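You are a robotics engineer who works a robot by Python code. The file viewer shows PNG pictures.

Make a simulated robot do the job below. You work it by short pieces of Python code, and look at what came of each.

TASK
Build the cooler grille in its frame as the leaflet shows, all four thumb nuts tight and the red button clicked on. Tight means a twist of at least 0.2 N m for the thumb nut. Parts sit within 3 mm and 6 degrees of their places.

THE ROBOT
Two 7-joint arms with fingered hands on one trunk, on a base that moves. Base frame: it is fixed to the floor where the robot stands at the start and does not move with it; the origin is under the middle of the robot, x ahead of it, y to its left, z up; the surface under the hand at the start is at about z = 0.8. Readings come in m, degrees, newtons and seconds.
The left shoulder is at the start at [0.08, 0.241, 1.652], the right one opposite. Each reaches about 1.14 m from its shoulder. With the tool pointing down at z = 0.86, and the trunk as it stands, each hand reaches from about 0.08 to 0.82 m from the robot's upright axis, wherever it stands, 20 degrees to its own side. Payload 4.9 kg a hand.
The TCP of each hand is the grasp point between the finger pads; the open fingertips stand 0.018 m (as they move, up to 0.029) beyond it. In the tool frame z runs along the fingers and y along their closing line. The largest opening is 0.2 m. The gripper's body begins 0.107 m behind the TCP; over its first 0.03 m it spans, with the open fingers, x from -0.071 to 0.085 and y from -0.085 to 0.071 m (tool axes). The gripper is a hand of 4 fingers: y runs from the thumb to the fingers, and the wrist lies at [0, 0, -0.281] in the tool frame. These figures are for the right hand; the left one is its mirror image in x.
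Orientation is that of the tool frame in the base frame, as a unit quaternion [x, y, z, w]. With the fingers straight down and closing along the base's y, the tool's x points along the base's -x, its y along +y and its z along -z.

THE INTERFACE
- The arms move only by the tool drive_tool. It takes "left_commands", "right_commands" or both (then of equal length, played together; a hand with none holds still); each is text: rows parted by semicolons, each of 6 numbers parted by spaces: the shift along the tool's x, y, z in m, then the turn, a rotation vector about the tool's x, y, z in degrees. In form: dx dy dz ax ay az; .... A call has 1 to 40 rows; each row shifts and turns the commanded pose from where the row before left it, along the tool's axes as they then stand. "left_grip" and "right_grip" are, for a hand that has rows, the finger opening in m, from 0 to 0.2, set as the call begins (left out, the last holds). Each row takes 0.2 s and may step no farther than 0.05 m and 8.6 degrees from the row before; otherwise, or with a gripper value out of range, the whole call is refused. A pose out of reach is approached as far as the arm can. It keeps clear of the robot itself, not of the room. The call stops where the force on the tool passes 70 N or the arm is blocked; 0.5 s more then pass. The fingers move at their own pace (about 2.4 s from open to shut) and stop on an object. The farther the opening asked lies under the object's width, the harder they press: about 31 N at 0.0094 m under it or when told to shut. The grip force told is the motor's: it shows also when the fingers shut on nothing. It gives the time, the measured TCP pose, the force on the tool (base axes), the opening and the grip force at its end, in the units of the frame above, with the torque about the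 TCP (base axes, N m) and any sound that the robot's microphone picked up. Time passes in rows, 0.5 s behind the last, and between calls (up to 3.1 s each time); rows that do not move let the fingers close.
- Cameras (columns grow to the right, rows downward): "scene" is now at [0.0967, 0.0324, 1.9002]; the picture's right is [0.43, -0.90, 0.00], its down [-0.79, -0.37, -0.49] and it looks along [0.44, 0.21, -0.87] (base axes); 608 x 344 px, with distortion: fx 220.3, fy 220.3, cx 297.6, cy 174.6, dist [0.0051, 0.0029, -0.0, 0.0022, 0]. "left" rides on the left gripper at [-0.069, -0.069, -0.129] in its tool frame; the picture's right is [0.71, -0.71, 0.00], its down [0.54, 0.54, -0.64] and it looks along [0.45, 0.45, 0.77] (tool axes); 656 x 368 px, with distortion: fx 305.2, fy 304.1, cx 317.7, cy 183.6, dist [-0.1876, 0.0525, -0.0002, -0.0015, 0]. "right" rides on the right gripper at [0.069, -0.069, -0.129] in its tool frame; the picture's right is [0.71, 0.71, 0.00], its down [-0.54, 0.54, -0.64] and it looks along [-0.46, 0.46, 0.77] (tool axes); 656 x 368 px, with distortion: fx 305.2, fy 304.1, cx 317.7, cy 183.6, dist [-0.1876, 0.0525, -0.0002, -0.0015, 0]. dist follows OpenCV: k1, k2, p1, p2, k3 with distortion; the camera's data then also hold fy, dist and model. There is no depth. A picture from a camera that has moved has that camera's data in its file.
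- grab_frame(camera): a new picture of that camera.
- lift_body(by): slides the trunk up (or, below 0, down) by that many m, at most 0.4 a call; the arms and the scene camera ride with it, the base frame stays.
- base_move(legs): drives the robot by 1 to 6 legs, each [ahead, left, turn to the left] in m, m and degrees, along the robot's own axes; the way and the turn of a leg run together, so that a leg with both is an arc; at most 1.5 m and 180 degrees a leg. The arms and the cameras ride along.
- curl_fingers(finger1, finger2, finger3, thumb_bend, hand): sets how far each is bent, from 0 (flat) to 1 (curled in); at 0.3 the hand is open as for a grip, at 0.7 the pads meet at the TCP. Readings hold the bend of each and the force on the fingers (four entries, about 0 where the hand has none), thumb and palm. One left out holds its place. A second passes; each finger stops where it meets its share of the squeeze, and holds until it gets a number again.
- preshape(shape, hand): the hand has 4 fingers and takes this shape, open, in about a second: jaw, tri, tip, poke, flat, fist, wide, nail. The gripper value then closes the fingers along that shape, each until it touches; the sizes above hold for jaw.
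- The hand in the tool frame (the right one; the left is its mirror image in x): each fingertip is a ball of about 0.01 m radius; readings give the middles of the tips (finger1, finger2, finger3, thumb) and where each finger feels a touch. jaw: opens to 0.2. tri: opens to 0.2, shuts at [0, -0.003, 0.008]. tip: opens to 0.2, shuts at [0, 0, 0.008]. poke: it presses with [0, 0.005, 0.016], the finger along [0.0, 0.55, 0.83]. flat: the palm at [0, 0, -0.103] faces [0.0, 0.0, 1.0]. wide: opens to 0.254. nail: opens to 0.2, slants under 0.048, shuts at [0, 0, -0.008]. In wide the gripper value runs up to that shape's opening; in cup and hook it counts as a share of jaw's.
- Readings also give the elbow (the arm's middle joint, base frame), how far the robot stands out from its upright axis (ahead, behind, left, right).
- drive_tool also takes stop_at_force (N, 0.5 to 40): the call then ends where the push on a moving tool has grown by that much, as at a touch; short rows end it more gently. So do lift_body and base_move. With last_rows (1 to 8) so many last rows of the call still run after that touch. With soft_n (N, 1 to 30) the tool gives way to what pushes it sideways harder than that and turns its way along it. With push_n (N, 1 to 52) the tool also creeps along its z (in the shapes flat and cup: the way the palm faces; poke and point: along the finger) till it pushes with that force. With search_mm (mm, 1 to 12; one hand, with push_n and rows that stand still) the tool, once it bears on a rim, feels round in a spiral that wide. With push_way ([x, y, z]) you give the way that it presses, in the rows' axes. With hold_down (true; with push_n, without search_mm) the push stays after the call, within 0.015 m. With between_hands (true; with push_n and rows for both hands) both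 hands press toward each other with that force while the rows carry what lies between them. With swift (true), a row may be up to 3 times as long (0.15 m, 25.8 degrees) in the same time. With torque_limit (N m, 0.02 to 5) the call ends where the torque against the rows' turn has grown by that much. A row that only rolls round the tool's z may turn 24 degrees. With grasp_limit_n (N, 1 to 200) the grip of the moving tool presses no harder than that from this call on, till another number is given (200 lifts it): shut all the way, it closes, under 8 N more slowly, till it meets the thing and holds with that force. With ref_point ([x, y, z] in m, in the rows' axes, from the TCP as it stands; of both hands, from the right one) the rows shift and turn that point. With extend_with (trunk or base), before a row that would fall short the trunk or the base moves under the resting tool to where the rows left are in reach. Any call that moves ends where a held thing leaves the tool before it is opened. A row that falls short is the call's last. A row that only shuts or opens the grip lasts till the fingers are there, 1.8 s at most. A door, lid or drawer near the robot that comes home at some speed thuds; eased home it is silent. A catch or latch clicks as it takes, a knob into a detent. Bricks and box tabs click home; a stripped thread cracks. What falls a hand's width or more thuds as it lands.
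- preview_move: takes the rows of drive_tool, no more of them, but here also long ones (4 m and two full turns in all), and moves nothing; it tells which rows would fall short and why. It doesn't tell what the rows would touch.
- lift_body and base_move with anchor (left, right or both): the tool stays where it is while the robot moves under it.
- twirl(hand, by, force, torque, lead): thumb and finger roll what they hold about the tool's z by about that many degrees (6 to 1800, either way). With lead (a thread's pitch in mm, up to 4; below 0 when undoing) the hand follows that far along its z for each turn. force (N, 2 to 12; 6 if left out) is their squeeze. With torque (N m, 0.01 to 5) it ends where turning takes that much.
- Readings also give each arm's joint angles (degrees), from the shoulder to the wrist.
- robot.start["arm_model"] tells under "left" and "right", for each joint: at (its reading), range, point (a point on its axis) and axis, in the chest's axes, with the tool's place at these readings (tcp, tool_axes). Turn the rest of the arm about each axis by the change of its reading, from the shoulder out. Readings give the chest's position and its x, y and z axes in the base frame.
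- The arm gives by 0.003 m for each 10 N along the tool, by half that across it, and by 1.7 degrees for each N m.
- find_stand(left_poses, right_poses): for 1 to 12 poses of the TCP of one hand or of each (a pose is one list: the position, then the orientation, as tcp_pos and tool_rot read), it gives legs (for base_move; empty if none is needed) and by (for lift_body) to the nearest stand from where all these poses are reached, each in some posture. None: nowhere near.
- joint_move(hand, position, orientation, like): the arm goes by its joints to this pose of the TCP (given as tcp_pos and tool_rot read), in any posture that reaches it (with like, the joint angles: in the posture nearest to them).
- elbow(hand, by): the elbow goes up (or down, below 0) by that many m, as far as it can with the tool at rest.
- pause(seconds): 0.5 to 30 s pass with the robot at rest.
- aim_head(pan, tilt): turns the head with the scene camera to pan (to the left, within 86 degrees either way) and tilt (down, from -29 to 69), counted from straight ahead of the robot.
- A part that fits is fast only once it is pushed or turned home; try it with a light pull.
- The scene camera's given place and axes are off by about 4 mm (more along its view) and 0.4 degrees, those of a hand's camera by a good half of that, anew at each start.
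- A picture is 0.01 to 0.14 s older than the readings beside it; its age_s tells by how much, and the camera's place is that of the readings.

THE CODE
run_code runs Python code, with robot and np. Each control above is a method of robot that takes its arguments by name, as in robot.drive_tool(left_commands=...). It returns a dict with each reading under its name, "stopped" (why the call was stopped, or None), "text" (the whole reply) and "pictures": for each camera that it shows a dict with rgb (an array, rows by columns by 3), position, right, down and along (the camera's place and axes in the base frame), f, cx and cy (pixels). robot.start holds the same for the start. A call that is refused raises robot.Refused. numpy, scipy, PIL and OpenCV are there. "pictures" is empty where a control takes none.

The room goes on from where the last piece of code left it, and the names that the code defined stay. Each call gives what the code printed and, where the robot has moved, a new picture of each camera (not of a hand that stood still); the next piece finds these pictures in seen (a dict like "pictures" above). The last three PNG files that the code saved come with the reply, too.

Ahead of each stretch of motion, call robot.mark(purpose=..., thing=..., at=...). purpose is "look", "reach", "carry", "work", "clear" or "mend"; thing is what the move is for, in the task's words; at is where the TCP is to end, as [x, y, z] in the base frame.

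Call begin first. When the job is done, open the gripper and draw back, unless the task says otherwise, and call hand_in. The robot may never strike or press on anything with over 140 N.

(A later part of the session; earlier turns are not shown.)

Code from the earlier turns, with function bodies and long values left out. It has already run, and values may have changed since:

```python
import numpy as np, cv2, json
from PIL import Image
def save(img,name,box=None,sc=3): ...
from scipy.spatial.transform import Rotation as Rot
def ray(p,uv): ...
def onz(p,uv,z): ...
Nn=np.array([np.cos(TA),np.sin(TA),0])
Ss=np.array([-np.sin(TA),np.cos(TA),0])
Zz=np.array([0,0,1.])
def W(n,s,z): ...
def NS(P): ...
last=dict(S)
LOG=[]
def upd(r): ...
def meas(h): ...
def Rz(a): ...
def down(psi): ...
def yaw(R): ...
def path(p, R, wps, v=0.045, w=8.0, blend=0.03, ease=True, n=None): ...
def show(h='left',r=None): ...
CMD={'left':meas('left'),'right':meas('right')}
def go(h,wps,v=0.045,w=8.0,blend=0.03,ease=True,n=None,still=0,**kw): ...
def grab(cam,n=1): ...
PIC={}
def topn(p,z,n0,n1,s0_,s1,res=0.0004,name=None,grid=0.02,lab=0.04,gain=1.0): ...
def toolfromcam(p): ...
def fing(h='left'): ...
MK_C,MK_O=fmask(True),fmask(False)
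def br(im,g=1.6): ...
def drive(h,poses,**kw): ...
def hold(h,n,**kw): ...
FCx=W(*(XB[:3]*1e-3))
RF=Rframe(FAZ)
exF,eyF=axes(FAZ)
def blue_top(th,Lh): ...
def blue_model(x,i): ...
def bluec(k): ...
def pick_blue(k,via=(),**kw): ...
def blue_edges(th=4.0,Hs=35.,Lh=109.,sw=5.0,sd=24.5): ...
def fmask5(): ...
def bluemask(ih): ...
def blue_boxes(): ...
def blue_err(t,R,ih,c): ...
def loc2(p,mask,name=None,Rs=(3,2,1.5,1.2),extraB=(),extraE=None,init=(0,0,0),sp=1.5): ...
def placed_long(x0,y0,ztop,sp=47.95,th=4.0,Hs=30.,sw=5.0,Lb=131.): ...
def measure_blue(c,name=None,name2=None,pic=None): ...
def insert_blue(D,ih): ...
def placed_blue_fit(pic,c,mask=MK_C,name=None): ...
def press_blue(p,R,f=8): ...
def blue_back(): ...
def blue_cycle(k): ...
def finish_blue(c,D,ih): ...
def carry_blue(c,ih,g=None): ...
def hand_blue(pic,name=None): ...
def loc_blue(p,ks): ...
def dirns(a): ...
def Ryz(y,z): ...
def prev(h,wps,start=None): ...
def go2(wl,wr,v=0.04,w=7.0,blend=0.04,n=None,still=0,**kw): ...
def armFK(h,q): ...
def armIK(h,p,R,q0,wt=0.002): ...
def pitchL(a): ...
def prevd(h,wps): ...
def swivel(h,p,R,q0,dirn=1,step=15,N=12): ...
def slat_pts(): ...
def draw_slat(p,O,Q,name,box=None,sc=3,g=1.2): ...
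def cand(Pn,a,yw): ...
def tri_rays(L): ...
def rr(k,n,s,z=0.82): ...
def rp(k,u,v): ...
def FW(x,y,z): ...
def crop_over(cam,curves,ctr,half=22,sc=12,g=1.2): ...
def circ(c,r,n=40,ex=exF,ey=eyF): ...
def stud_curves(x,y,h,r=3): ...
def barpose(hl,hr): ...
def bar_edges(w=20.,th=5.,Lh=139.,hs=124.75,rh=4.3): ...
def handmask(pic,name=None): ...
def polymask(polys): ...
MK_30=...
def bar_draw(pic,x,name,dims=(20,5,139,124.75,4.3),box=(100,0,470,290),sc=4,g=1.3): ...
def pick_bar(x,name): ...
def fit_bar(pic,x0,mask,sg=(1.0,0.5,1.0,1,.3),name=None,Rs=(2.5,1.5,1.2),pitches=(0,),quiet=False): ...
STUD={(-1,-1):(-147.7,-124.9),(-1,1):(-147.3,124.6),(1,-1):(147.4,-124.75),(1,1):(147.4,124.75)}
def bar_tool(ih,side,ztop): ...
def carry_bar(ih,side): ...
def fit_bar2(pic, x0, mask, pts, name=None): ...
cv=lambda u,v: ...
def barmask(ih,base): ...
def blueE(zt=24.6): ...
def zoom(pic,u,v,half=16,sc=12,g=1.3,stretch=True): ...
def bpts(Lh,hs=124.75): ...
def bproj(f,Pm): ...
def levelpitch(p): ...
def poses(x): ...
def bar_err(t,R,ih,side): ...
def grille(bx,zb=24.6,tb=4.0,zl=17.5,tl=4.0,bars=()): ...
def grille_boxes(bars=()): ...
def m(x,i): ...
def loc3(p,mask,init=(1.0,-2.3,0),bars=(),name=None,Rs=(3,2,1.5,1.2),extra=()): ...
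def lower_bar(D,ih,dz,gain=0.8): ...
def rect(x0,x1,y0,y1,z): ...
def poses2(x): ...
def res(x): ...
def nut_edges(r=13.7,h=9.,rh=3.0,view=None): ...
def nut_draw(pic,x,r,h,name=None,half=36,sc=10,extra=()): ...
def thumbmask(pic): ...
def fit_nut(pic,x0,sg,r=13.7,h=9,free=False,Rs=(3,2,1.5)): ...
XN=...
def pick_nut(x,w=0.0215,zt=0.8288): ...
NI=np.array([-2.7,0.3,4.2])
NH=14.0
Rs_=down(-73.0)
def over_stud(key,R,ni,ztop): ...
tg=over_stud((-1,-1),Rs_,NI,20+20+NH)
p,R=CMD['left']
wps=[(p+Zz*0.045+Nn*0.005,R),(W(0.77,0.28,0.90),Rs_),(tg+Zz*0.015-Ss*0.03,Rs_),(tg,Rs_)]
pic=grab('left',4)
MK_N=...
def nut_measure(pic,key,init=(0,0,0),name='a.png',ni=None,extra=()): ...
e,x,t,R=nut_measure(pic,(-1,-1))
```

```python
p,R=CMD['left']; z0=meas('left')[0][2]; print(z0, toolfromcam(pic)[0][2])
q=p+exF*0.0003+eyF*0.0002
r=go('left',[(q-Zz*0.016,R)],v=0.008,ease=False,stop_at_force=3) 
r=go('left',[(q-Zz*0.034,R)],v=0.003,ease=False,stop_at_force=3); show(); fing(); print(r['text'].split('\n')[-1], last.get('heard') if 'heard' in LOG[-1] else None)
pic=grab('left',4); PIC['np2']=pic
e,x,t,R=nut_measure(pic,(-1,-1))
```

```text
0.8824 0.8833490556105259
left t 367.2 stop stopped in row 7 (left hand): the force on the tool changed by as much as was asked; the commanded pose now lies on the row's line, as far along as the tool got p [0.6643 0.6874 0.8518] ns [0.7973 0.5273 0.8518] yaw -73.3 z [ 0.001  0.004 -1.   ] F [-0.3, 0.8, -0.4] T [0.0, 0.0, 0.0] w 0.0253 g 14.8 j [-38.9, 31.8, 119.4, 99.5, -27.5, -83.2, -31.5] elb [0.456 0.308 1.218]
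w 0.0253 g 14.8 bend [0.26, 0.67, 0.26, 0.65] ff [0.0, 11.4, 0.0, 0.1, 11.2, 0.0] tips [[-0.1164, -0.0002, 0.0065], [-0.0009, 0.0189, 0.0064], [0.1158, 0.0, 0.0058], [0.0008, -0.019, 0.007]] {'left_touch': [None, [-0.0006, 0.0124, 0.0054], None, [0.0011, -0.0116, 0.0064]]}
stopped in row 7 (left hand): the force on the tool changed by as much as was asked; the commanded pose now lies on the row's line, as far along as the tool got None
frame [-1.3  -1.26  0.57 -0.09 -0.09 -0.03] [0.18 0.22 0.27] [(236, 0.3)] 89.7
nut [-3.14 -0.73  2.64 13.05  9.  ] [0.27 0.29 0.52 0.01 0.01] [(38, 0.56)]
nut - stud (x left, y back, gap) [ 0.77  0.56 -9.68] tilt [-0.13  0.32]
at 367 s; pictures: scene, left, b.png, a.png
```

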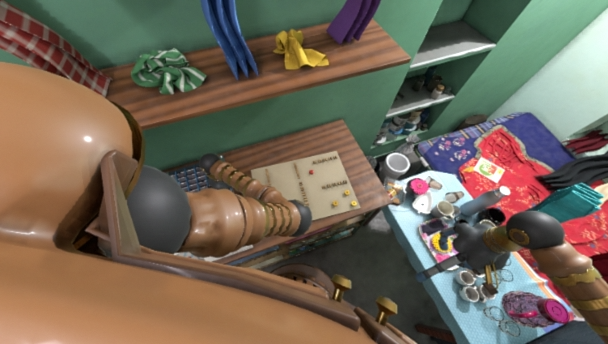

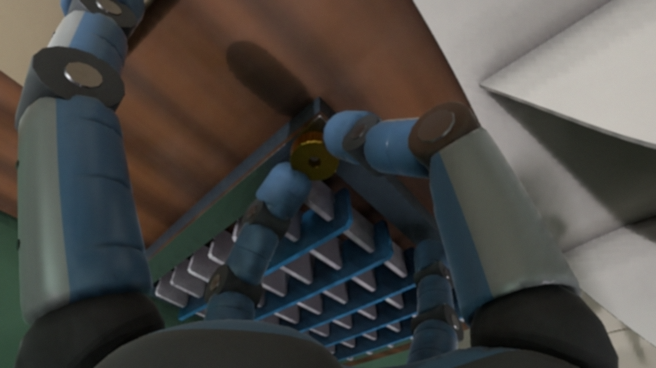

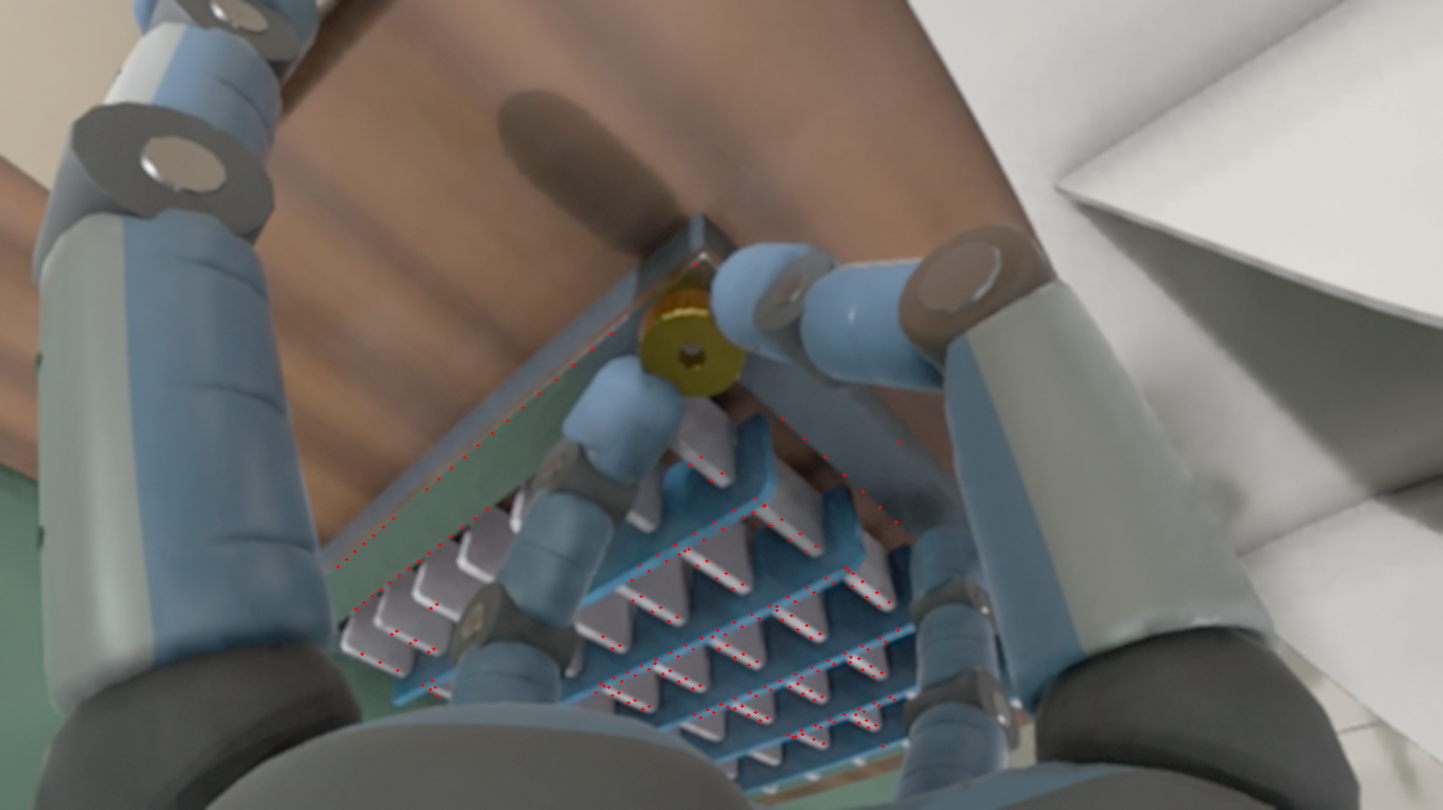

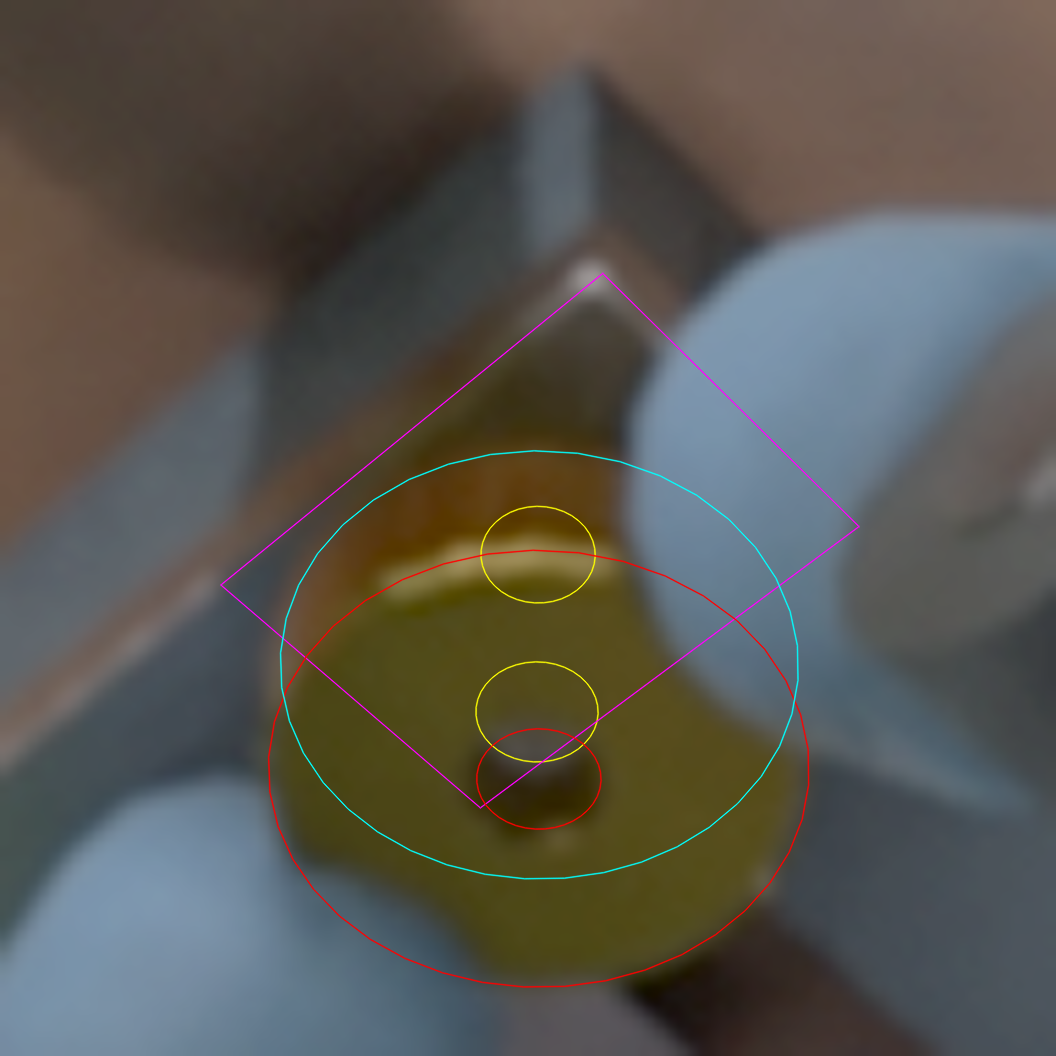

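```python
robot.mark(purpose='work',thing='thumb nut 1',at=list(CMD['left'][0]-Zz*0.003))
t0=last['time_s']
r=upd(robot.twirl(hand='left',by=360,torque=0.25,lead=2.0)); show(); fing()
print('\n'.join(l for l in r['text'].split('\n') if not l.startswith(('left_','right_','chest','head','robot x','stands','trunk'))))
print({k:v for k,v in r.items() if not k.startswith(('left_','right_','chest','head','robot x','stands','trunk','text','pictures'))})
pic=grab('left',4); PIC['np3']=pic
e,x,t,R=nut_measure(pic,(-1,-1))
```

```text
left t 380.1 stop the twist at the wrist rose to the torque asked for p [0.6643 0.6875 0.852 ] ns [0.7974 0.5274 0.852 ] yaw -106.0 z [ 0.002  0.014 -1.   ] F [-0.6, 0.5, 0.0] T [0.03, 0.01, -0.01] w 0.0345 g 0.1 j [-48.6, 24.3, 119.6, 99.6, -21.5, -86.6, -55.2] elb [0.422 0.356 1.192]
w 0.0345 g 0.1 bend [0.0, 0.63, 0.0, 0.63] ff [0.0, 0.1, 0.0, 0.1, 0.0, 0.1] tips [[-0.1463, 0.0003, -0.0126], [0.0002, 0.0273, 0.0079], [0.146, 0.0001, -0.0136], [0.0004, -0.0282, 0.0085]] {}
time_s: 380.1
fingers rolled: 25.0
strokes: 2
stopped: the twist at the wrist rose to the torque asked for
{'stopped': 'the twist at the wrist rose to the torque asked for', 'time_s': 380.1, 'fingers rolled': 25.0, 'strokes': 2}
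frame [ 1.73 -1.05  1.   -0.33 -0.    0.05] [0.24 0.15 0.27] [(259, 0.28)] 93.9
nut [-2.74  0.47  3.44 13.05  9.  ] [0.22 0.23 0.4  0.01 0.01] [(65, 0.41)]
nut - stud (x left, y back, gap) [ 0.27  1.48 -9.69] tilt [-0.08  0.78]
at 380 s; pictures: scene, left, b.png, a.png
```

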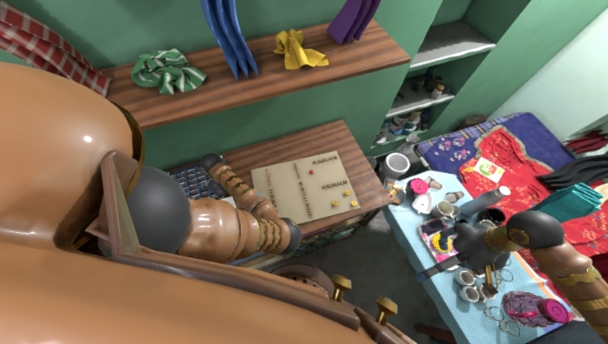

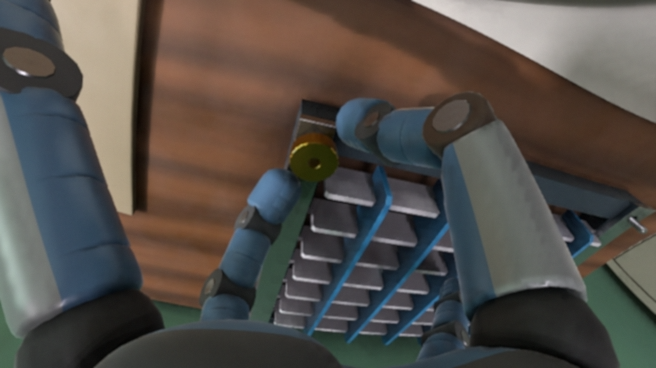

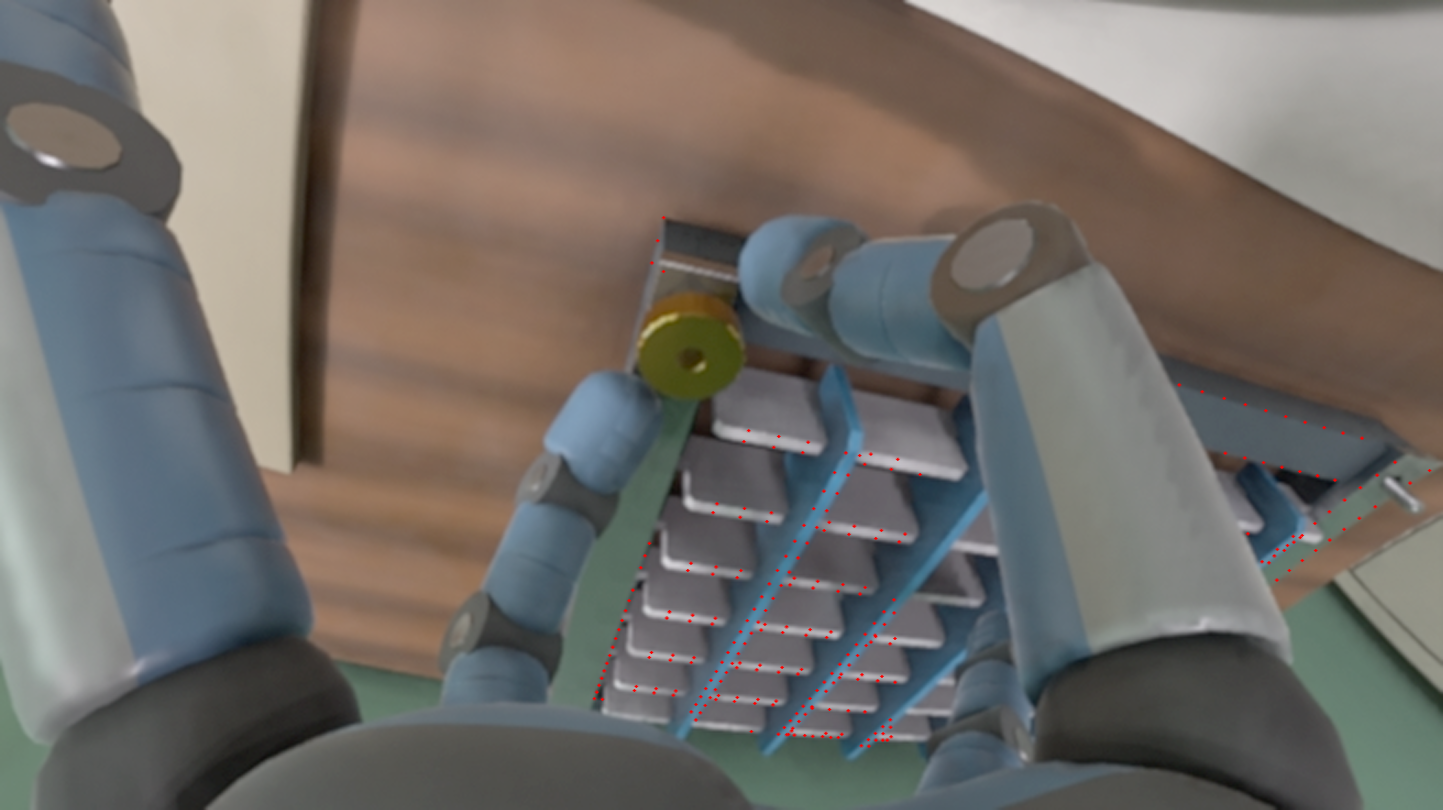

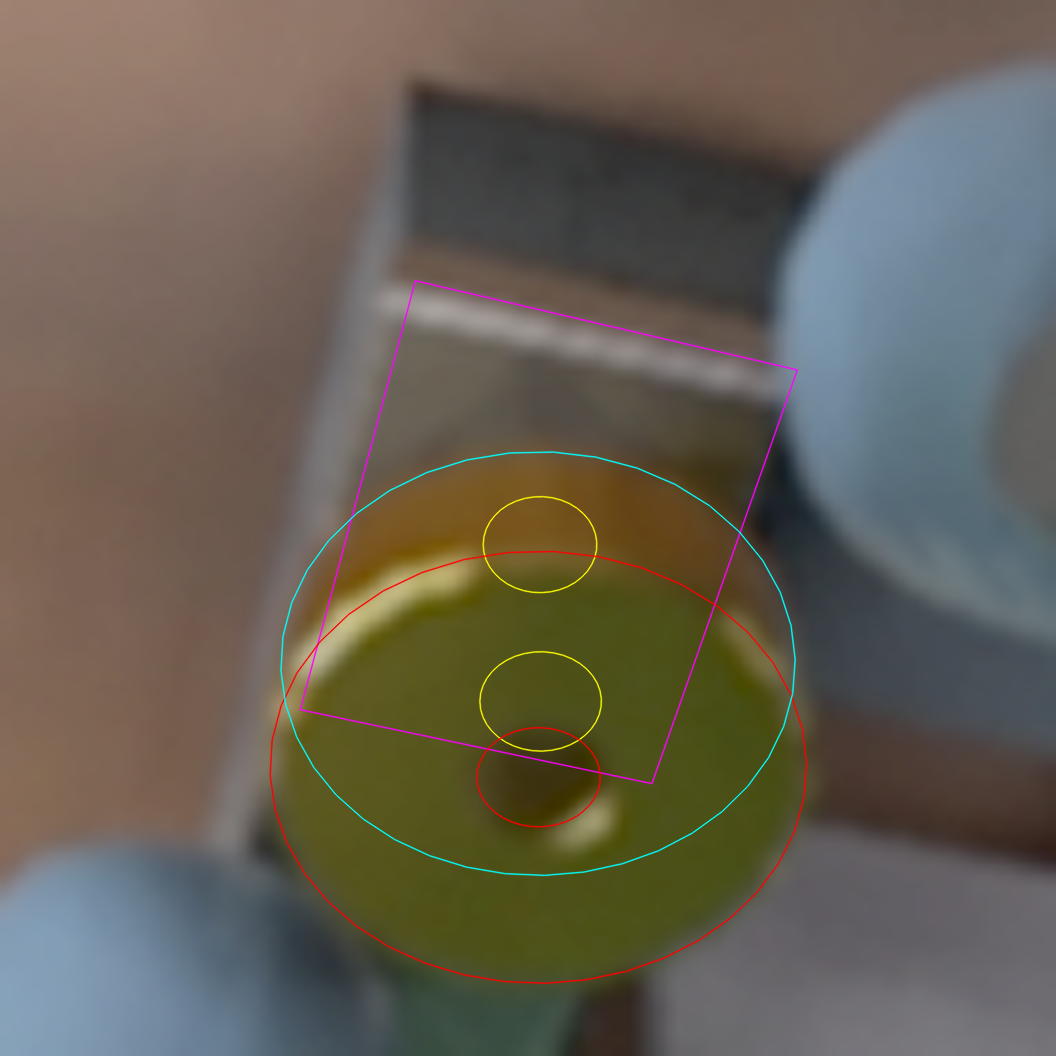

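```python
CMD['left']=meas('left'); p,R=CMD['left']
R1=down(yaw(R))
r=go('left',[(p-Zz*0.002,R1)],n=2,ease=False,stop_at_force=3); show()
def tw(**kw):
    t0=last['time_s']; r=upd(robot.twirl(hand='left',**kw)); show(); fing()
    print('took %.1f'%(r['time_s']-t0),{k:v for k,v in r.items() if not k.startswith(('left_','right_','chest','head','robot x','stands','trunk','text','pictures','time_s'))}); return r
r=tw(by=180,lead=1.0)
pic=grab('left',4); PIC['np4']=pic
e,x,t,R=nut_measure(pic,(-1,-1),init=(1,-1,0.5),ni=NI-[0,0,2])
```

```text
left t 380.8 stop None p [0.6652 0.689  0.8499] ns [0.7986 0.5287 0.8499] yaw -105.8 z [-0.001  0.004 -1.   ] F [0.6, -0.6, 0.7] T [0.0, 0.0, 0.01] w 0.0345 g 0.0 j [-48.1, 24.0, 119.3, 99.1, -20.9, -86.9, -55.3] elb [0.425 0.356 1.192]
left t 415.6 stop the grip shut on nothing p [0.6605 0.6982 0.8536] ns [0.796  0.5387 0.8536] yaw -83.2 z [-0.006  0.072 -0.997] F [2.0, 4.4, -1.2] T [0.04, 0.0, 0.04] w 0.0078 g 30.8 j [-41.6, 31.1, 120.1, 100.1, -29.6, -81.3, -39.5] elb [0.444 0.308 1.215]
w 0.0078 g 30.8 bend [0.0, 0.72, 0.0, 0.66] ff [0.0, 4.6, 0.0, 0.1, 0.1, 0.1] tips [[-0.1454, 0.0001, -0.0125], [0.0047, 0.0041, 0.0061], [0.1449, 0.0002, -0.0131], [0.0003, -0.0153, 0.0056]] {'left_touch': [None, [-0.0038, 0.0046, 0.0063], None, None]}
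took 34.8 {'stopped': 'the grip shut on nothing', 'fingers rolled': 30.0, 'strokes': 3}
frame [-1.26 -1.22  1.98 -0.08  0.01 -0.07] [0.17 0.17 0.21] [(318, 0.38)] 101.1
nut [-2.5   0.24  2.18 13.05  9.  ] [0.42 0.66 0.65 0.01 0.01] [(4, 0.42)]
nut - stud (x left, y back, gap) [13.29  0.07 -6.49] tilt [-0.57  4.09]
at 416 s; pictures: scene, left, b.png, a.png
```

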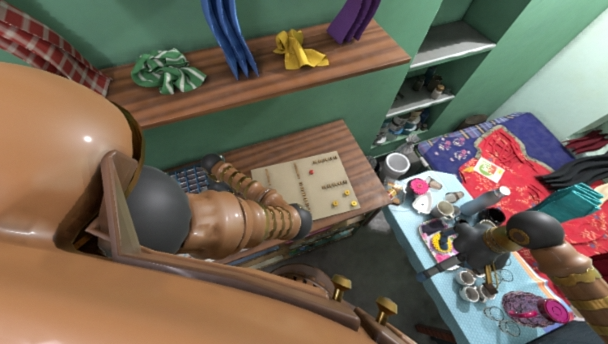

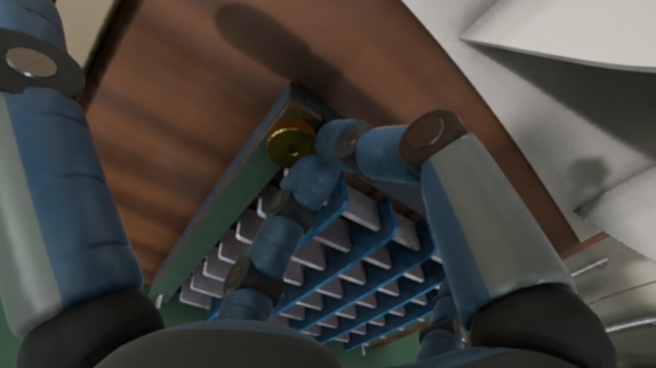

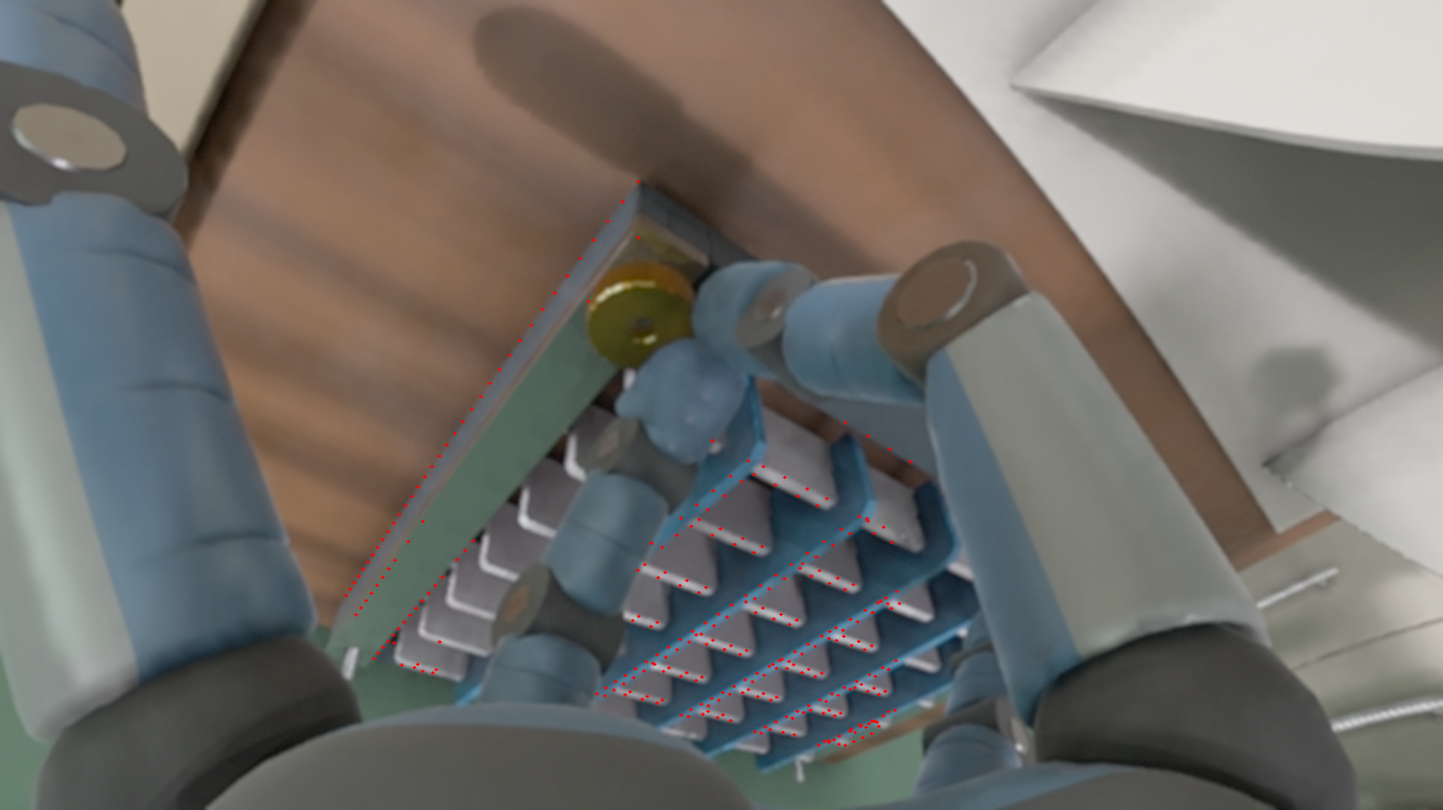

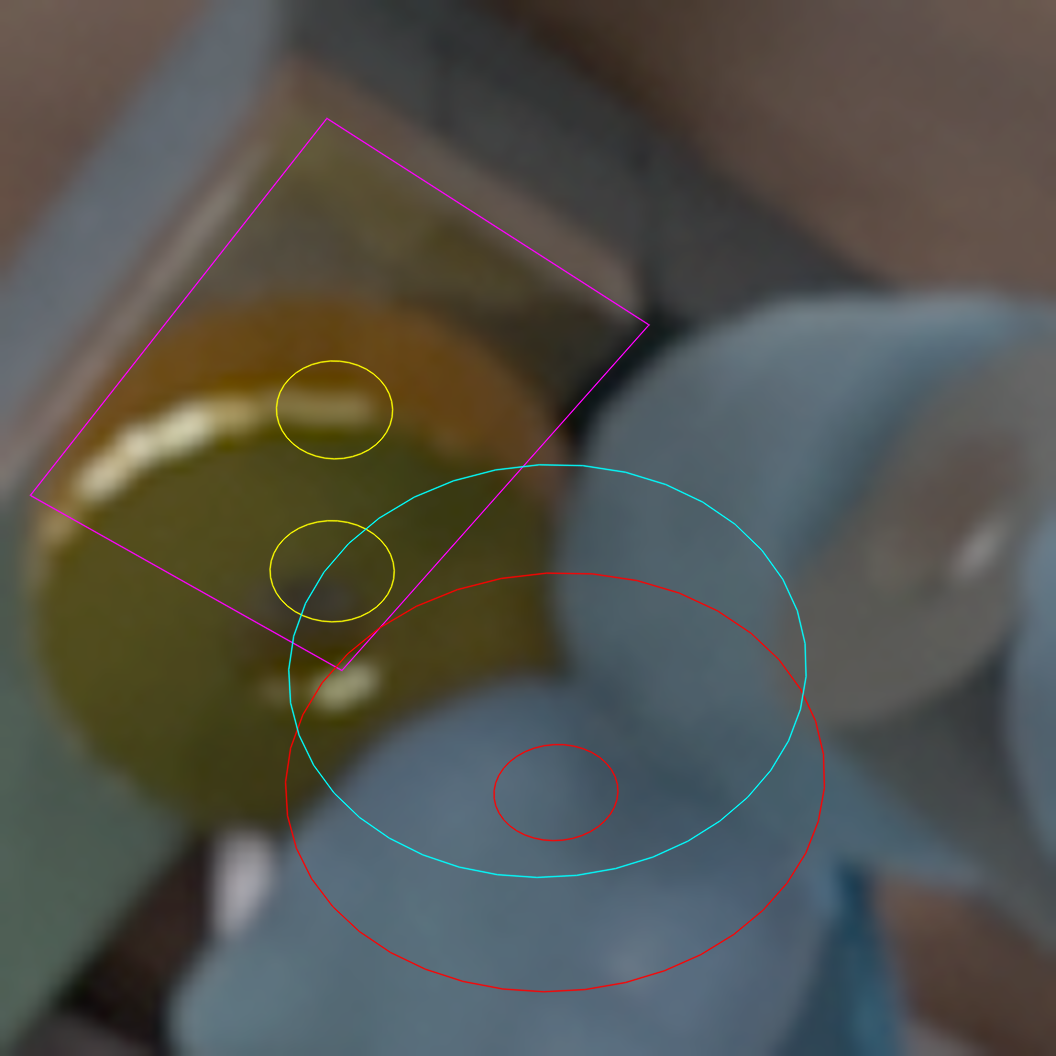

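```python
for k in ('np1','np2','np4'):
    p=PIC[k]; print(k,NS(np.array(p['position'])).round(3))
print('foot',NS(tri_rays([rp('np1',462.5,70.5),rp('np2',480.5,86),rp('np4',460.5,40)])[0]).round(4),[NS(onz(PIC[k],uv,0.806)).round(3) for k,uv in (('np1',(462.5,70.5)),('np2',(480.5,86)),('np4',(460.5,40)))])
print('foot2',[NS(onz(PIC[k],uv,0.806)).round(3) for k,uv in (('np1',(551,231)),('np2',(561,253)),('np4',(574,211)))])
# the prop's back edge, on the plane s = const through its foot
def ons(p,uv,s):
    v=ray(p,uv); o=np.array(p['position']); return NS(o+v*(s-NS(o)[1])/(v@Ss)).round(3)
f=NS(onz(PIC['np1'],(462.5,70.5),0.806)); print([ons(PIC['np1'],uv,f[1]) for uv in ((520,94),(590,115),(654,131))])
print(NS(tri_rays([rp('np1',654,131),rp('np2',654,147)])[0]))
ims=[cv2.resize(br(PIC[k]['rgb'],1.0).astype(np.uint8),None,fx=1.5,fy=1.5) for k in ('np1','np3')]
Image.fromarray(np.vstack(ims)).save('a.png')
ps=grab('scene',3); save(ps['rgb'],'b.png',(130,130,300,290),6)
save(robot.start['pictures']['scene']['rgb'],'c.png',None,2.2)
```

```text
np1 [0.732 0.453 1.012]
np2 [0.734 0.456 0.981]
np4 [0.72  0.471 0.978]
foot [0.7016 0.566  0.8177] [array([0.699, 0.572, 0.806]), array([0.7  , 0.574, 0.806]), array([0.7  , 0.573, 0.806])]
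foot2 [array([0.685, 0.82 , 0.806]), array([0.692, 0.824, 0.806]), array([0.706, 0.823, 0.806])]
[array([0.686, 0.572, 0.863]), array([0.673, 0.572, 0.903]), array([0.666, 0.572, 0.926])]
[0.57115123 0.75528506 0.78697664]
at 416 s; pictures: a.png, b.png, c.png
```

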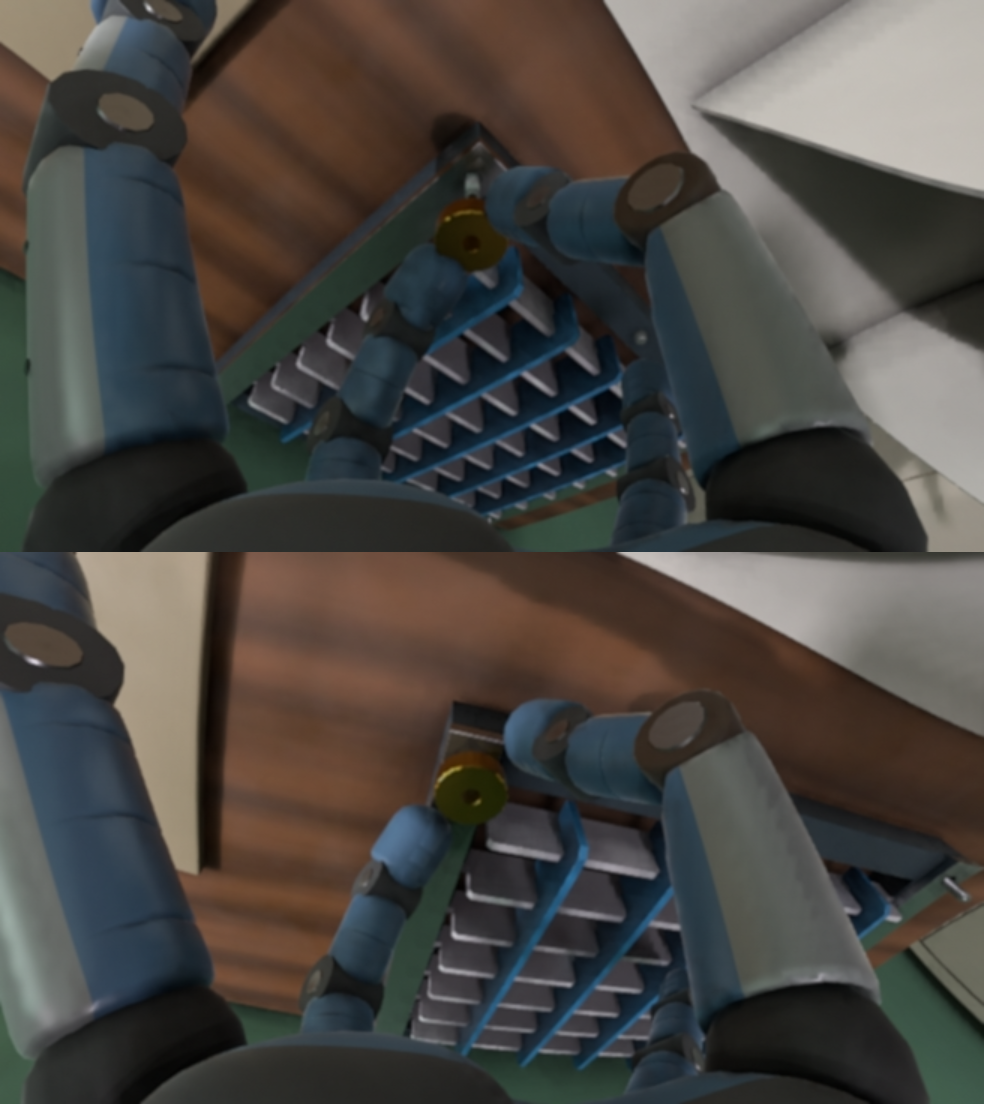

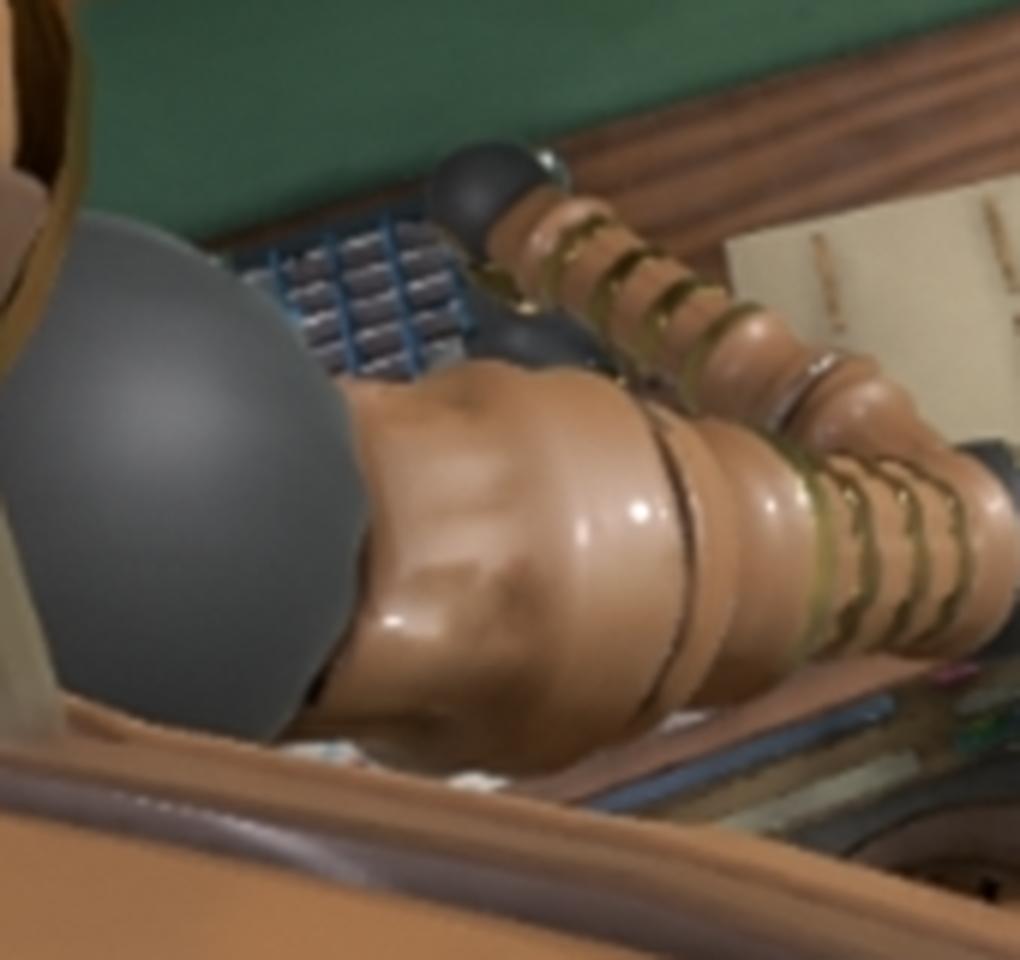

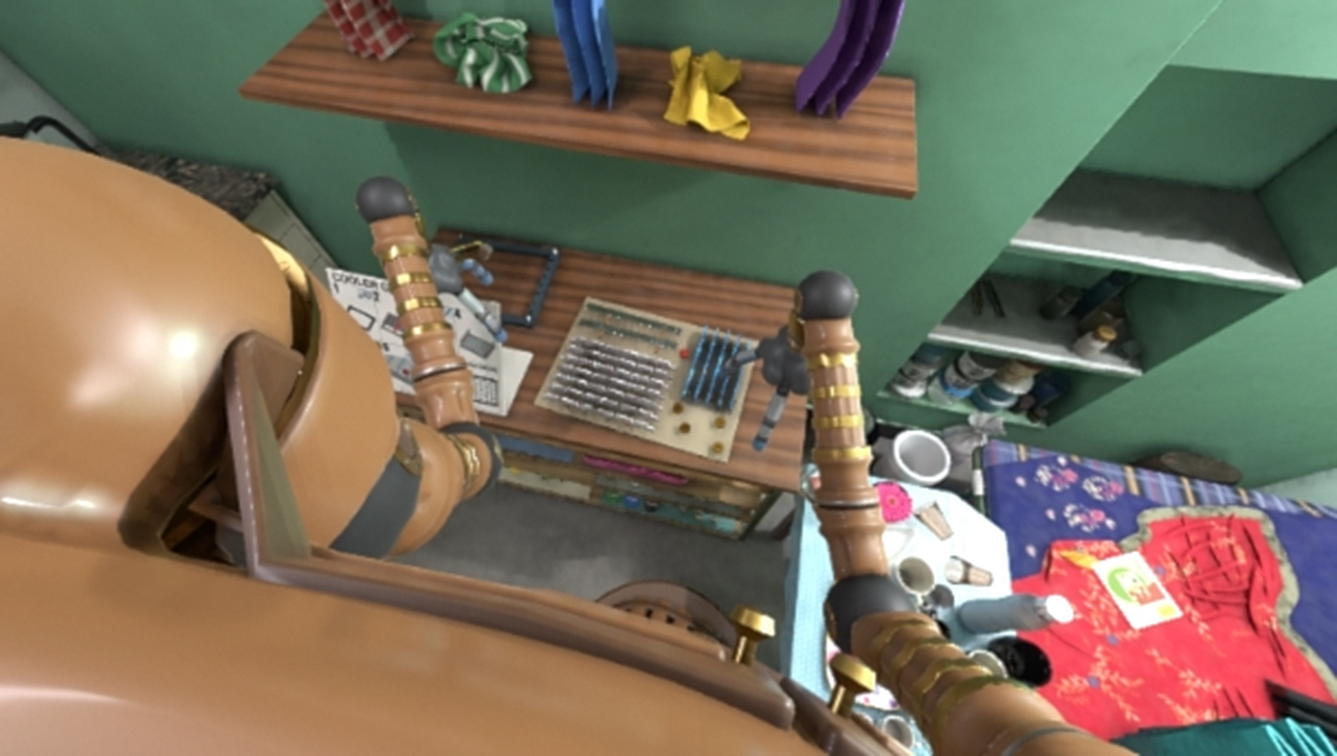

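```python
PIC['st']=robot.start['pictures']['scene']; PIC['sc4']=PIC['sc4']
pairs={'shelf back':((416,35),(375,21)),'shelf front':((416,86),(410,59)),'alcove':((459,109),(411,66)),'alc2':((424,150),(385,112)),'mat BL':((266,135),(251,168)),'mat FR':((330,209),(360,208))}
rows=[]
for k,(a,b) in pairs.items(): rows.append(np.vstack([zoom(PIC['st'],*a,12,9),zoom(PIC['sc4'],*b,12,9)]))
Image.fromarray(np.hstack(rows)).save('a.png')
```

```text
at 416 s; pictures: a.png
```

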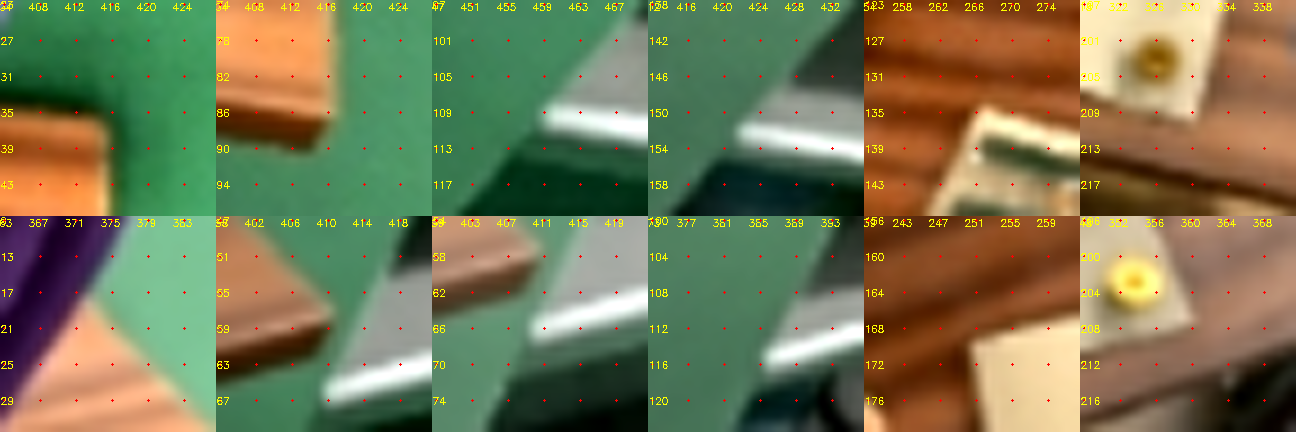

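```python
pp={'shelf back':((415.6,35.3),(372.0,16.8)),'shelf front':((417.0,86.3),(411,57.6)),'alcove':((459.2,109.8),(409.8,66)),'alc2':((422.2,152),(385.6,115.2)),'mat BL':((267,134),(250,169)),'mat FR':((330.2,210.3),(360.2,207.3)),'nut':((326.2,203.3),(353.6,202.8))}
for k,(a,b) in pp.items():
    X,e=tri_rays([rp('st',*a),rp('sc4',*b)]); print(k,NS(X).round(3),e)
```

```text
shelf back [ 1.048 -0.23   1.421] [np.float64(6.2), np.float64(6.2)]
shelf front [ 0.792 -0.239  1.402] [np.float64(0.1), np.float64(0.1)]
alcove [ 1.09  -0.594  1.093] [np.float64(2.5), np.float64(2.5)]
alc2 [ 1.092 -0.592  0.723] [np.float64(1.6), np.float64(1.6)]
mat BL [0.925 0.394 0.832] [np.float64(1.9), np.float64(1.9)]
mat FR [ 0.523 -0.065  0.826] [np.float64(0.1), np.float64(0.1)]
nut [ 0.55  -0.038  0.843] [np.float64(0.6), np.float64(0.6)]
at 416 s; pictures: none, as the robot has not moved
```

```python
ims=[topn(PIC[k],0.803,1.0,1.18,s0,s0+0.45,0.00035,None,grid=0.02,gain=1.5) for k,s0 in (('barp3',0.58),('barp6',0.28),('flat2',0.2))]
Image.fromarray(np.vstack(ims)).save('a.png')
print([NS(FW(sx*158.5,138.4,0)).round(3) for sx in (-1,1)],[NS(FW(*STUD[k],0)).round(4) for k in STUD])
```

```text
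[array([1.059, 0.523, 0.826]), array([1.049, 0.84 , 0.826])] [array([0.7957, 0.5254, 0.8264]), array([1.0451, 0.5337, 0.8264]), array([0.7866, 0.8204, 0.8264]), array([1.036 , 0.8282, 0.8264])]
at 416 s; pictures: a.png
```

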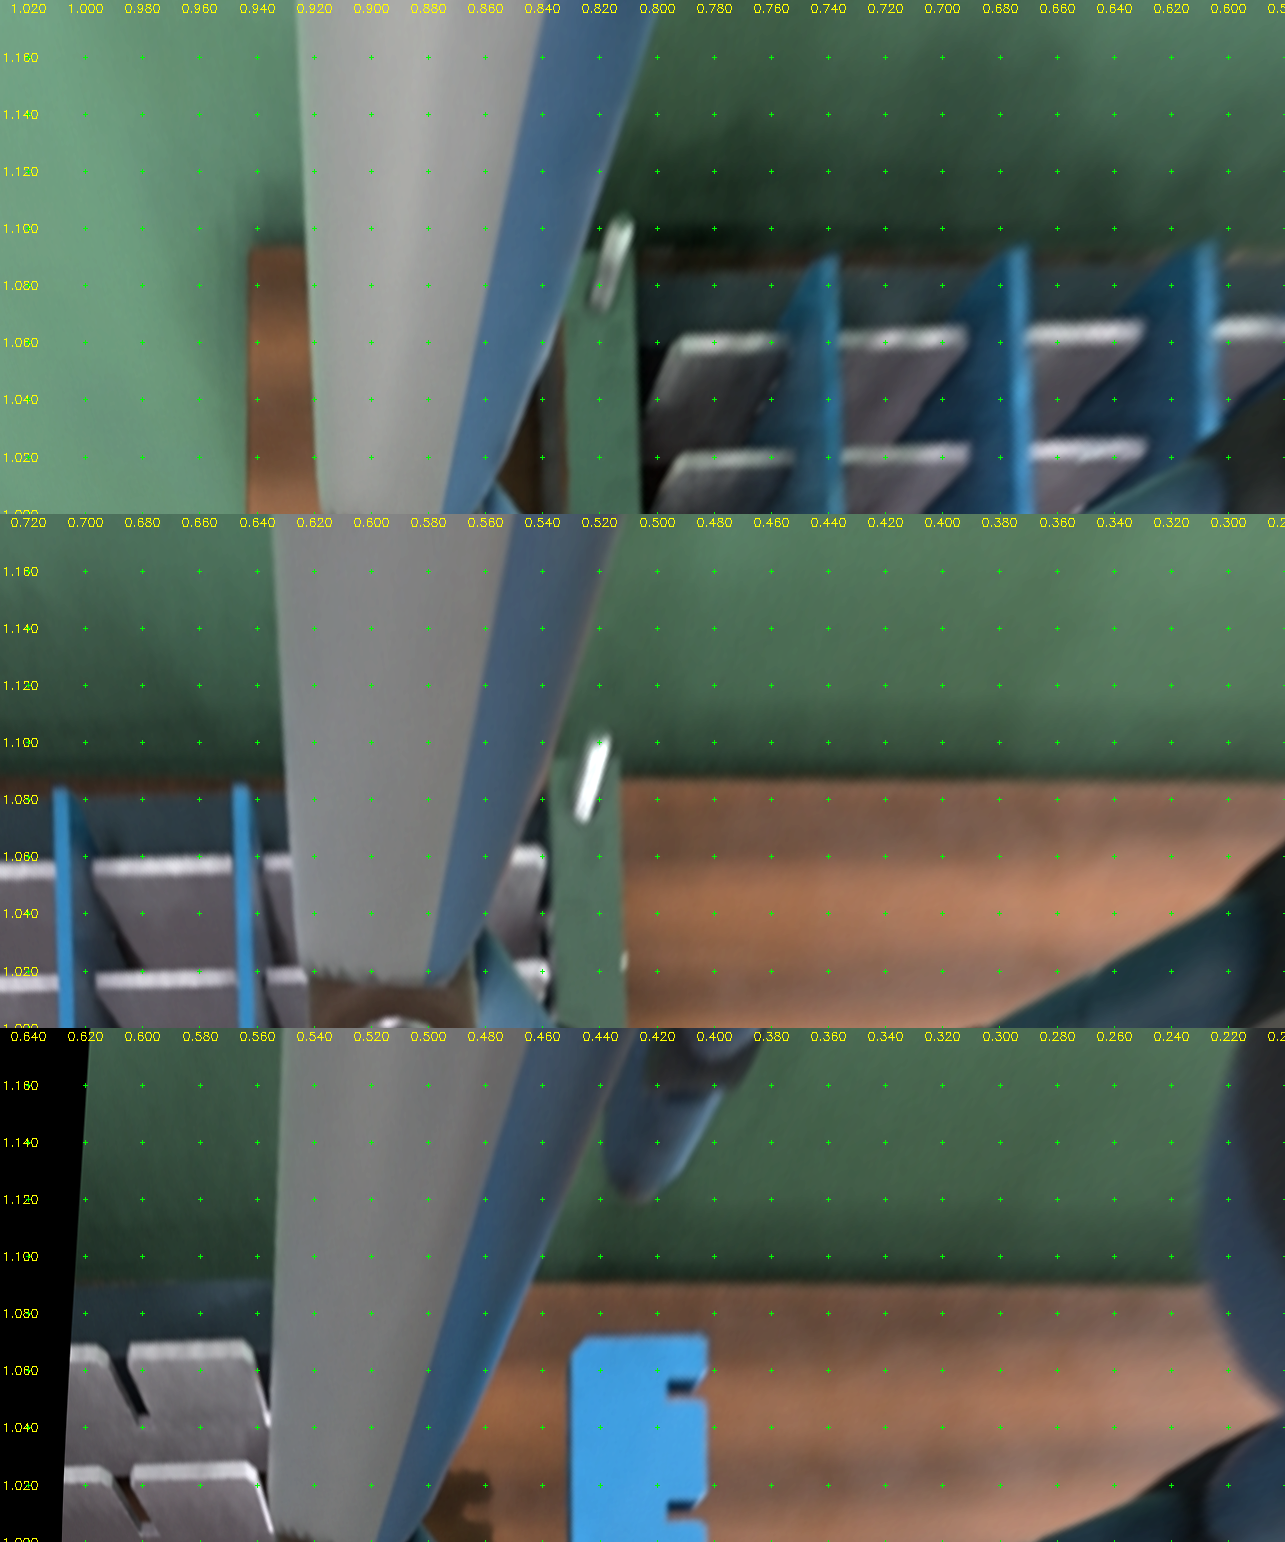

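```python
CMD['left']=meas('left'); p,R=CMD['left']
c0=FW(*STUD[-1,-1],0); Rj=down(-55)
robot.mark(purpose='mend',thing='thumb nut 1 (grip it anew with four fingers)',at=list(np.r_[c0[:2],0.8495]))
r=go('left',[(p+Zz*0.02+Ss*0.002,R),(np.r_[c0[:2],0.90]+Nn*0.01,Rj)],blend=0.01); show(); fing()
r=upd(robot.preshape(shape='jaw',hand='left')); fing()
Rj=down(-88.5+90)
m_,M_=meas('left'); EP=m_-CMD['left'][0]; ERo=M_@CMD['left'][1].T; print(EP.round(4),Rot.from_matrix(ERo).as_rotvec(degrees=True).round(2))
CMD['left']=meas('left')
p,R=CMD['left']
poses=[(p,R)]*4+path(p,R,[(np.r_[c0[:2],0.895],down(-30)),(np.r_[c0[:2],0.875],Rj)],n=10)
r=drive('left',poses,left_grip=0.036); show(); fing()
pic=grab('left',4); PIC['nj1']=pic; save(br(pic['rgb'],1.2),'a.png',None,2.2)
```

```text
left t 416.7 stop stopped in row 3 (left hand): the held thing left the tool; the commanded pose is now the measured one p [0.6599 0.7    0.8682] ns [0.7958 0.5406 0.8682] yaw -81.9 z [-0.007  0.072 -0.997] F [1.4, 1.0, 0.9] T [0.0, 0.01, 0.03] w 0.0 g 0.1 j [-41.5, 31.9, 119.8, 102.0, -30.3, -82.7, -38.8] elb [0.445 0.303 1.217]
w 0.0 g 0.1 bend [0.0, 0.71, 0.0, 0.69] ff [0.0, 0.0, 0.0, 0.0, 0.0, 0.0] tips [[-0.1456, 0.0, -0.0137], [0.0004, 0.0064, 0.0084], [0.1449, 0.0002, -0.0131], [-0.0006, -0.0131, 0.0077]] {}
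w 0.1889 g 0.1 bend [0.29, 0.31, 0.29, 0.32] ff [0.1, 0.0, 0.0, 0.0, 0.0, 0.0] tips [[-0.1113, 0.0003, 0.0061], [0.0002, 0.1066, 0.0094], [0.1108, 0.0004, 0.0078], [0.0004, -0.1053, 0.0099]] {}
[ 0.0005 -0.0024 -0.0033] [  1.98   0.64 -12.78]
left t 424.2 stop None p [0.6643 0.6848 0.877 ] ns [0.7968 0.5248 0.877 ] yaw 1.0 z [ 0.004 -0.004 -1.   ] F [0.3, -0.6, -0.5] T [0.02, -0.07, -0.01] w 0.0373 g 0.1 j [-21.1, 52.5, 126.0, 103.1, -42.2, -71.8, 21.2] elb [0.562 0.222 1.315]
w 0.0373 g 0.1 bend [0.63, 0.63, 0.63, 0.63] ff [0.1, 0.0, 0.1, 0.0, 0.0, 0.0] tips [[-0.0283, -0.0001, 0.0081], [0.0002, 0.028, 0.0079], [0.0277, 0.0, 0.0081], [-0.0003, -0.0279, 0.0075]] {}
at 424 s; pictures: scene, left, a.png
```

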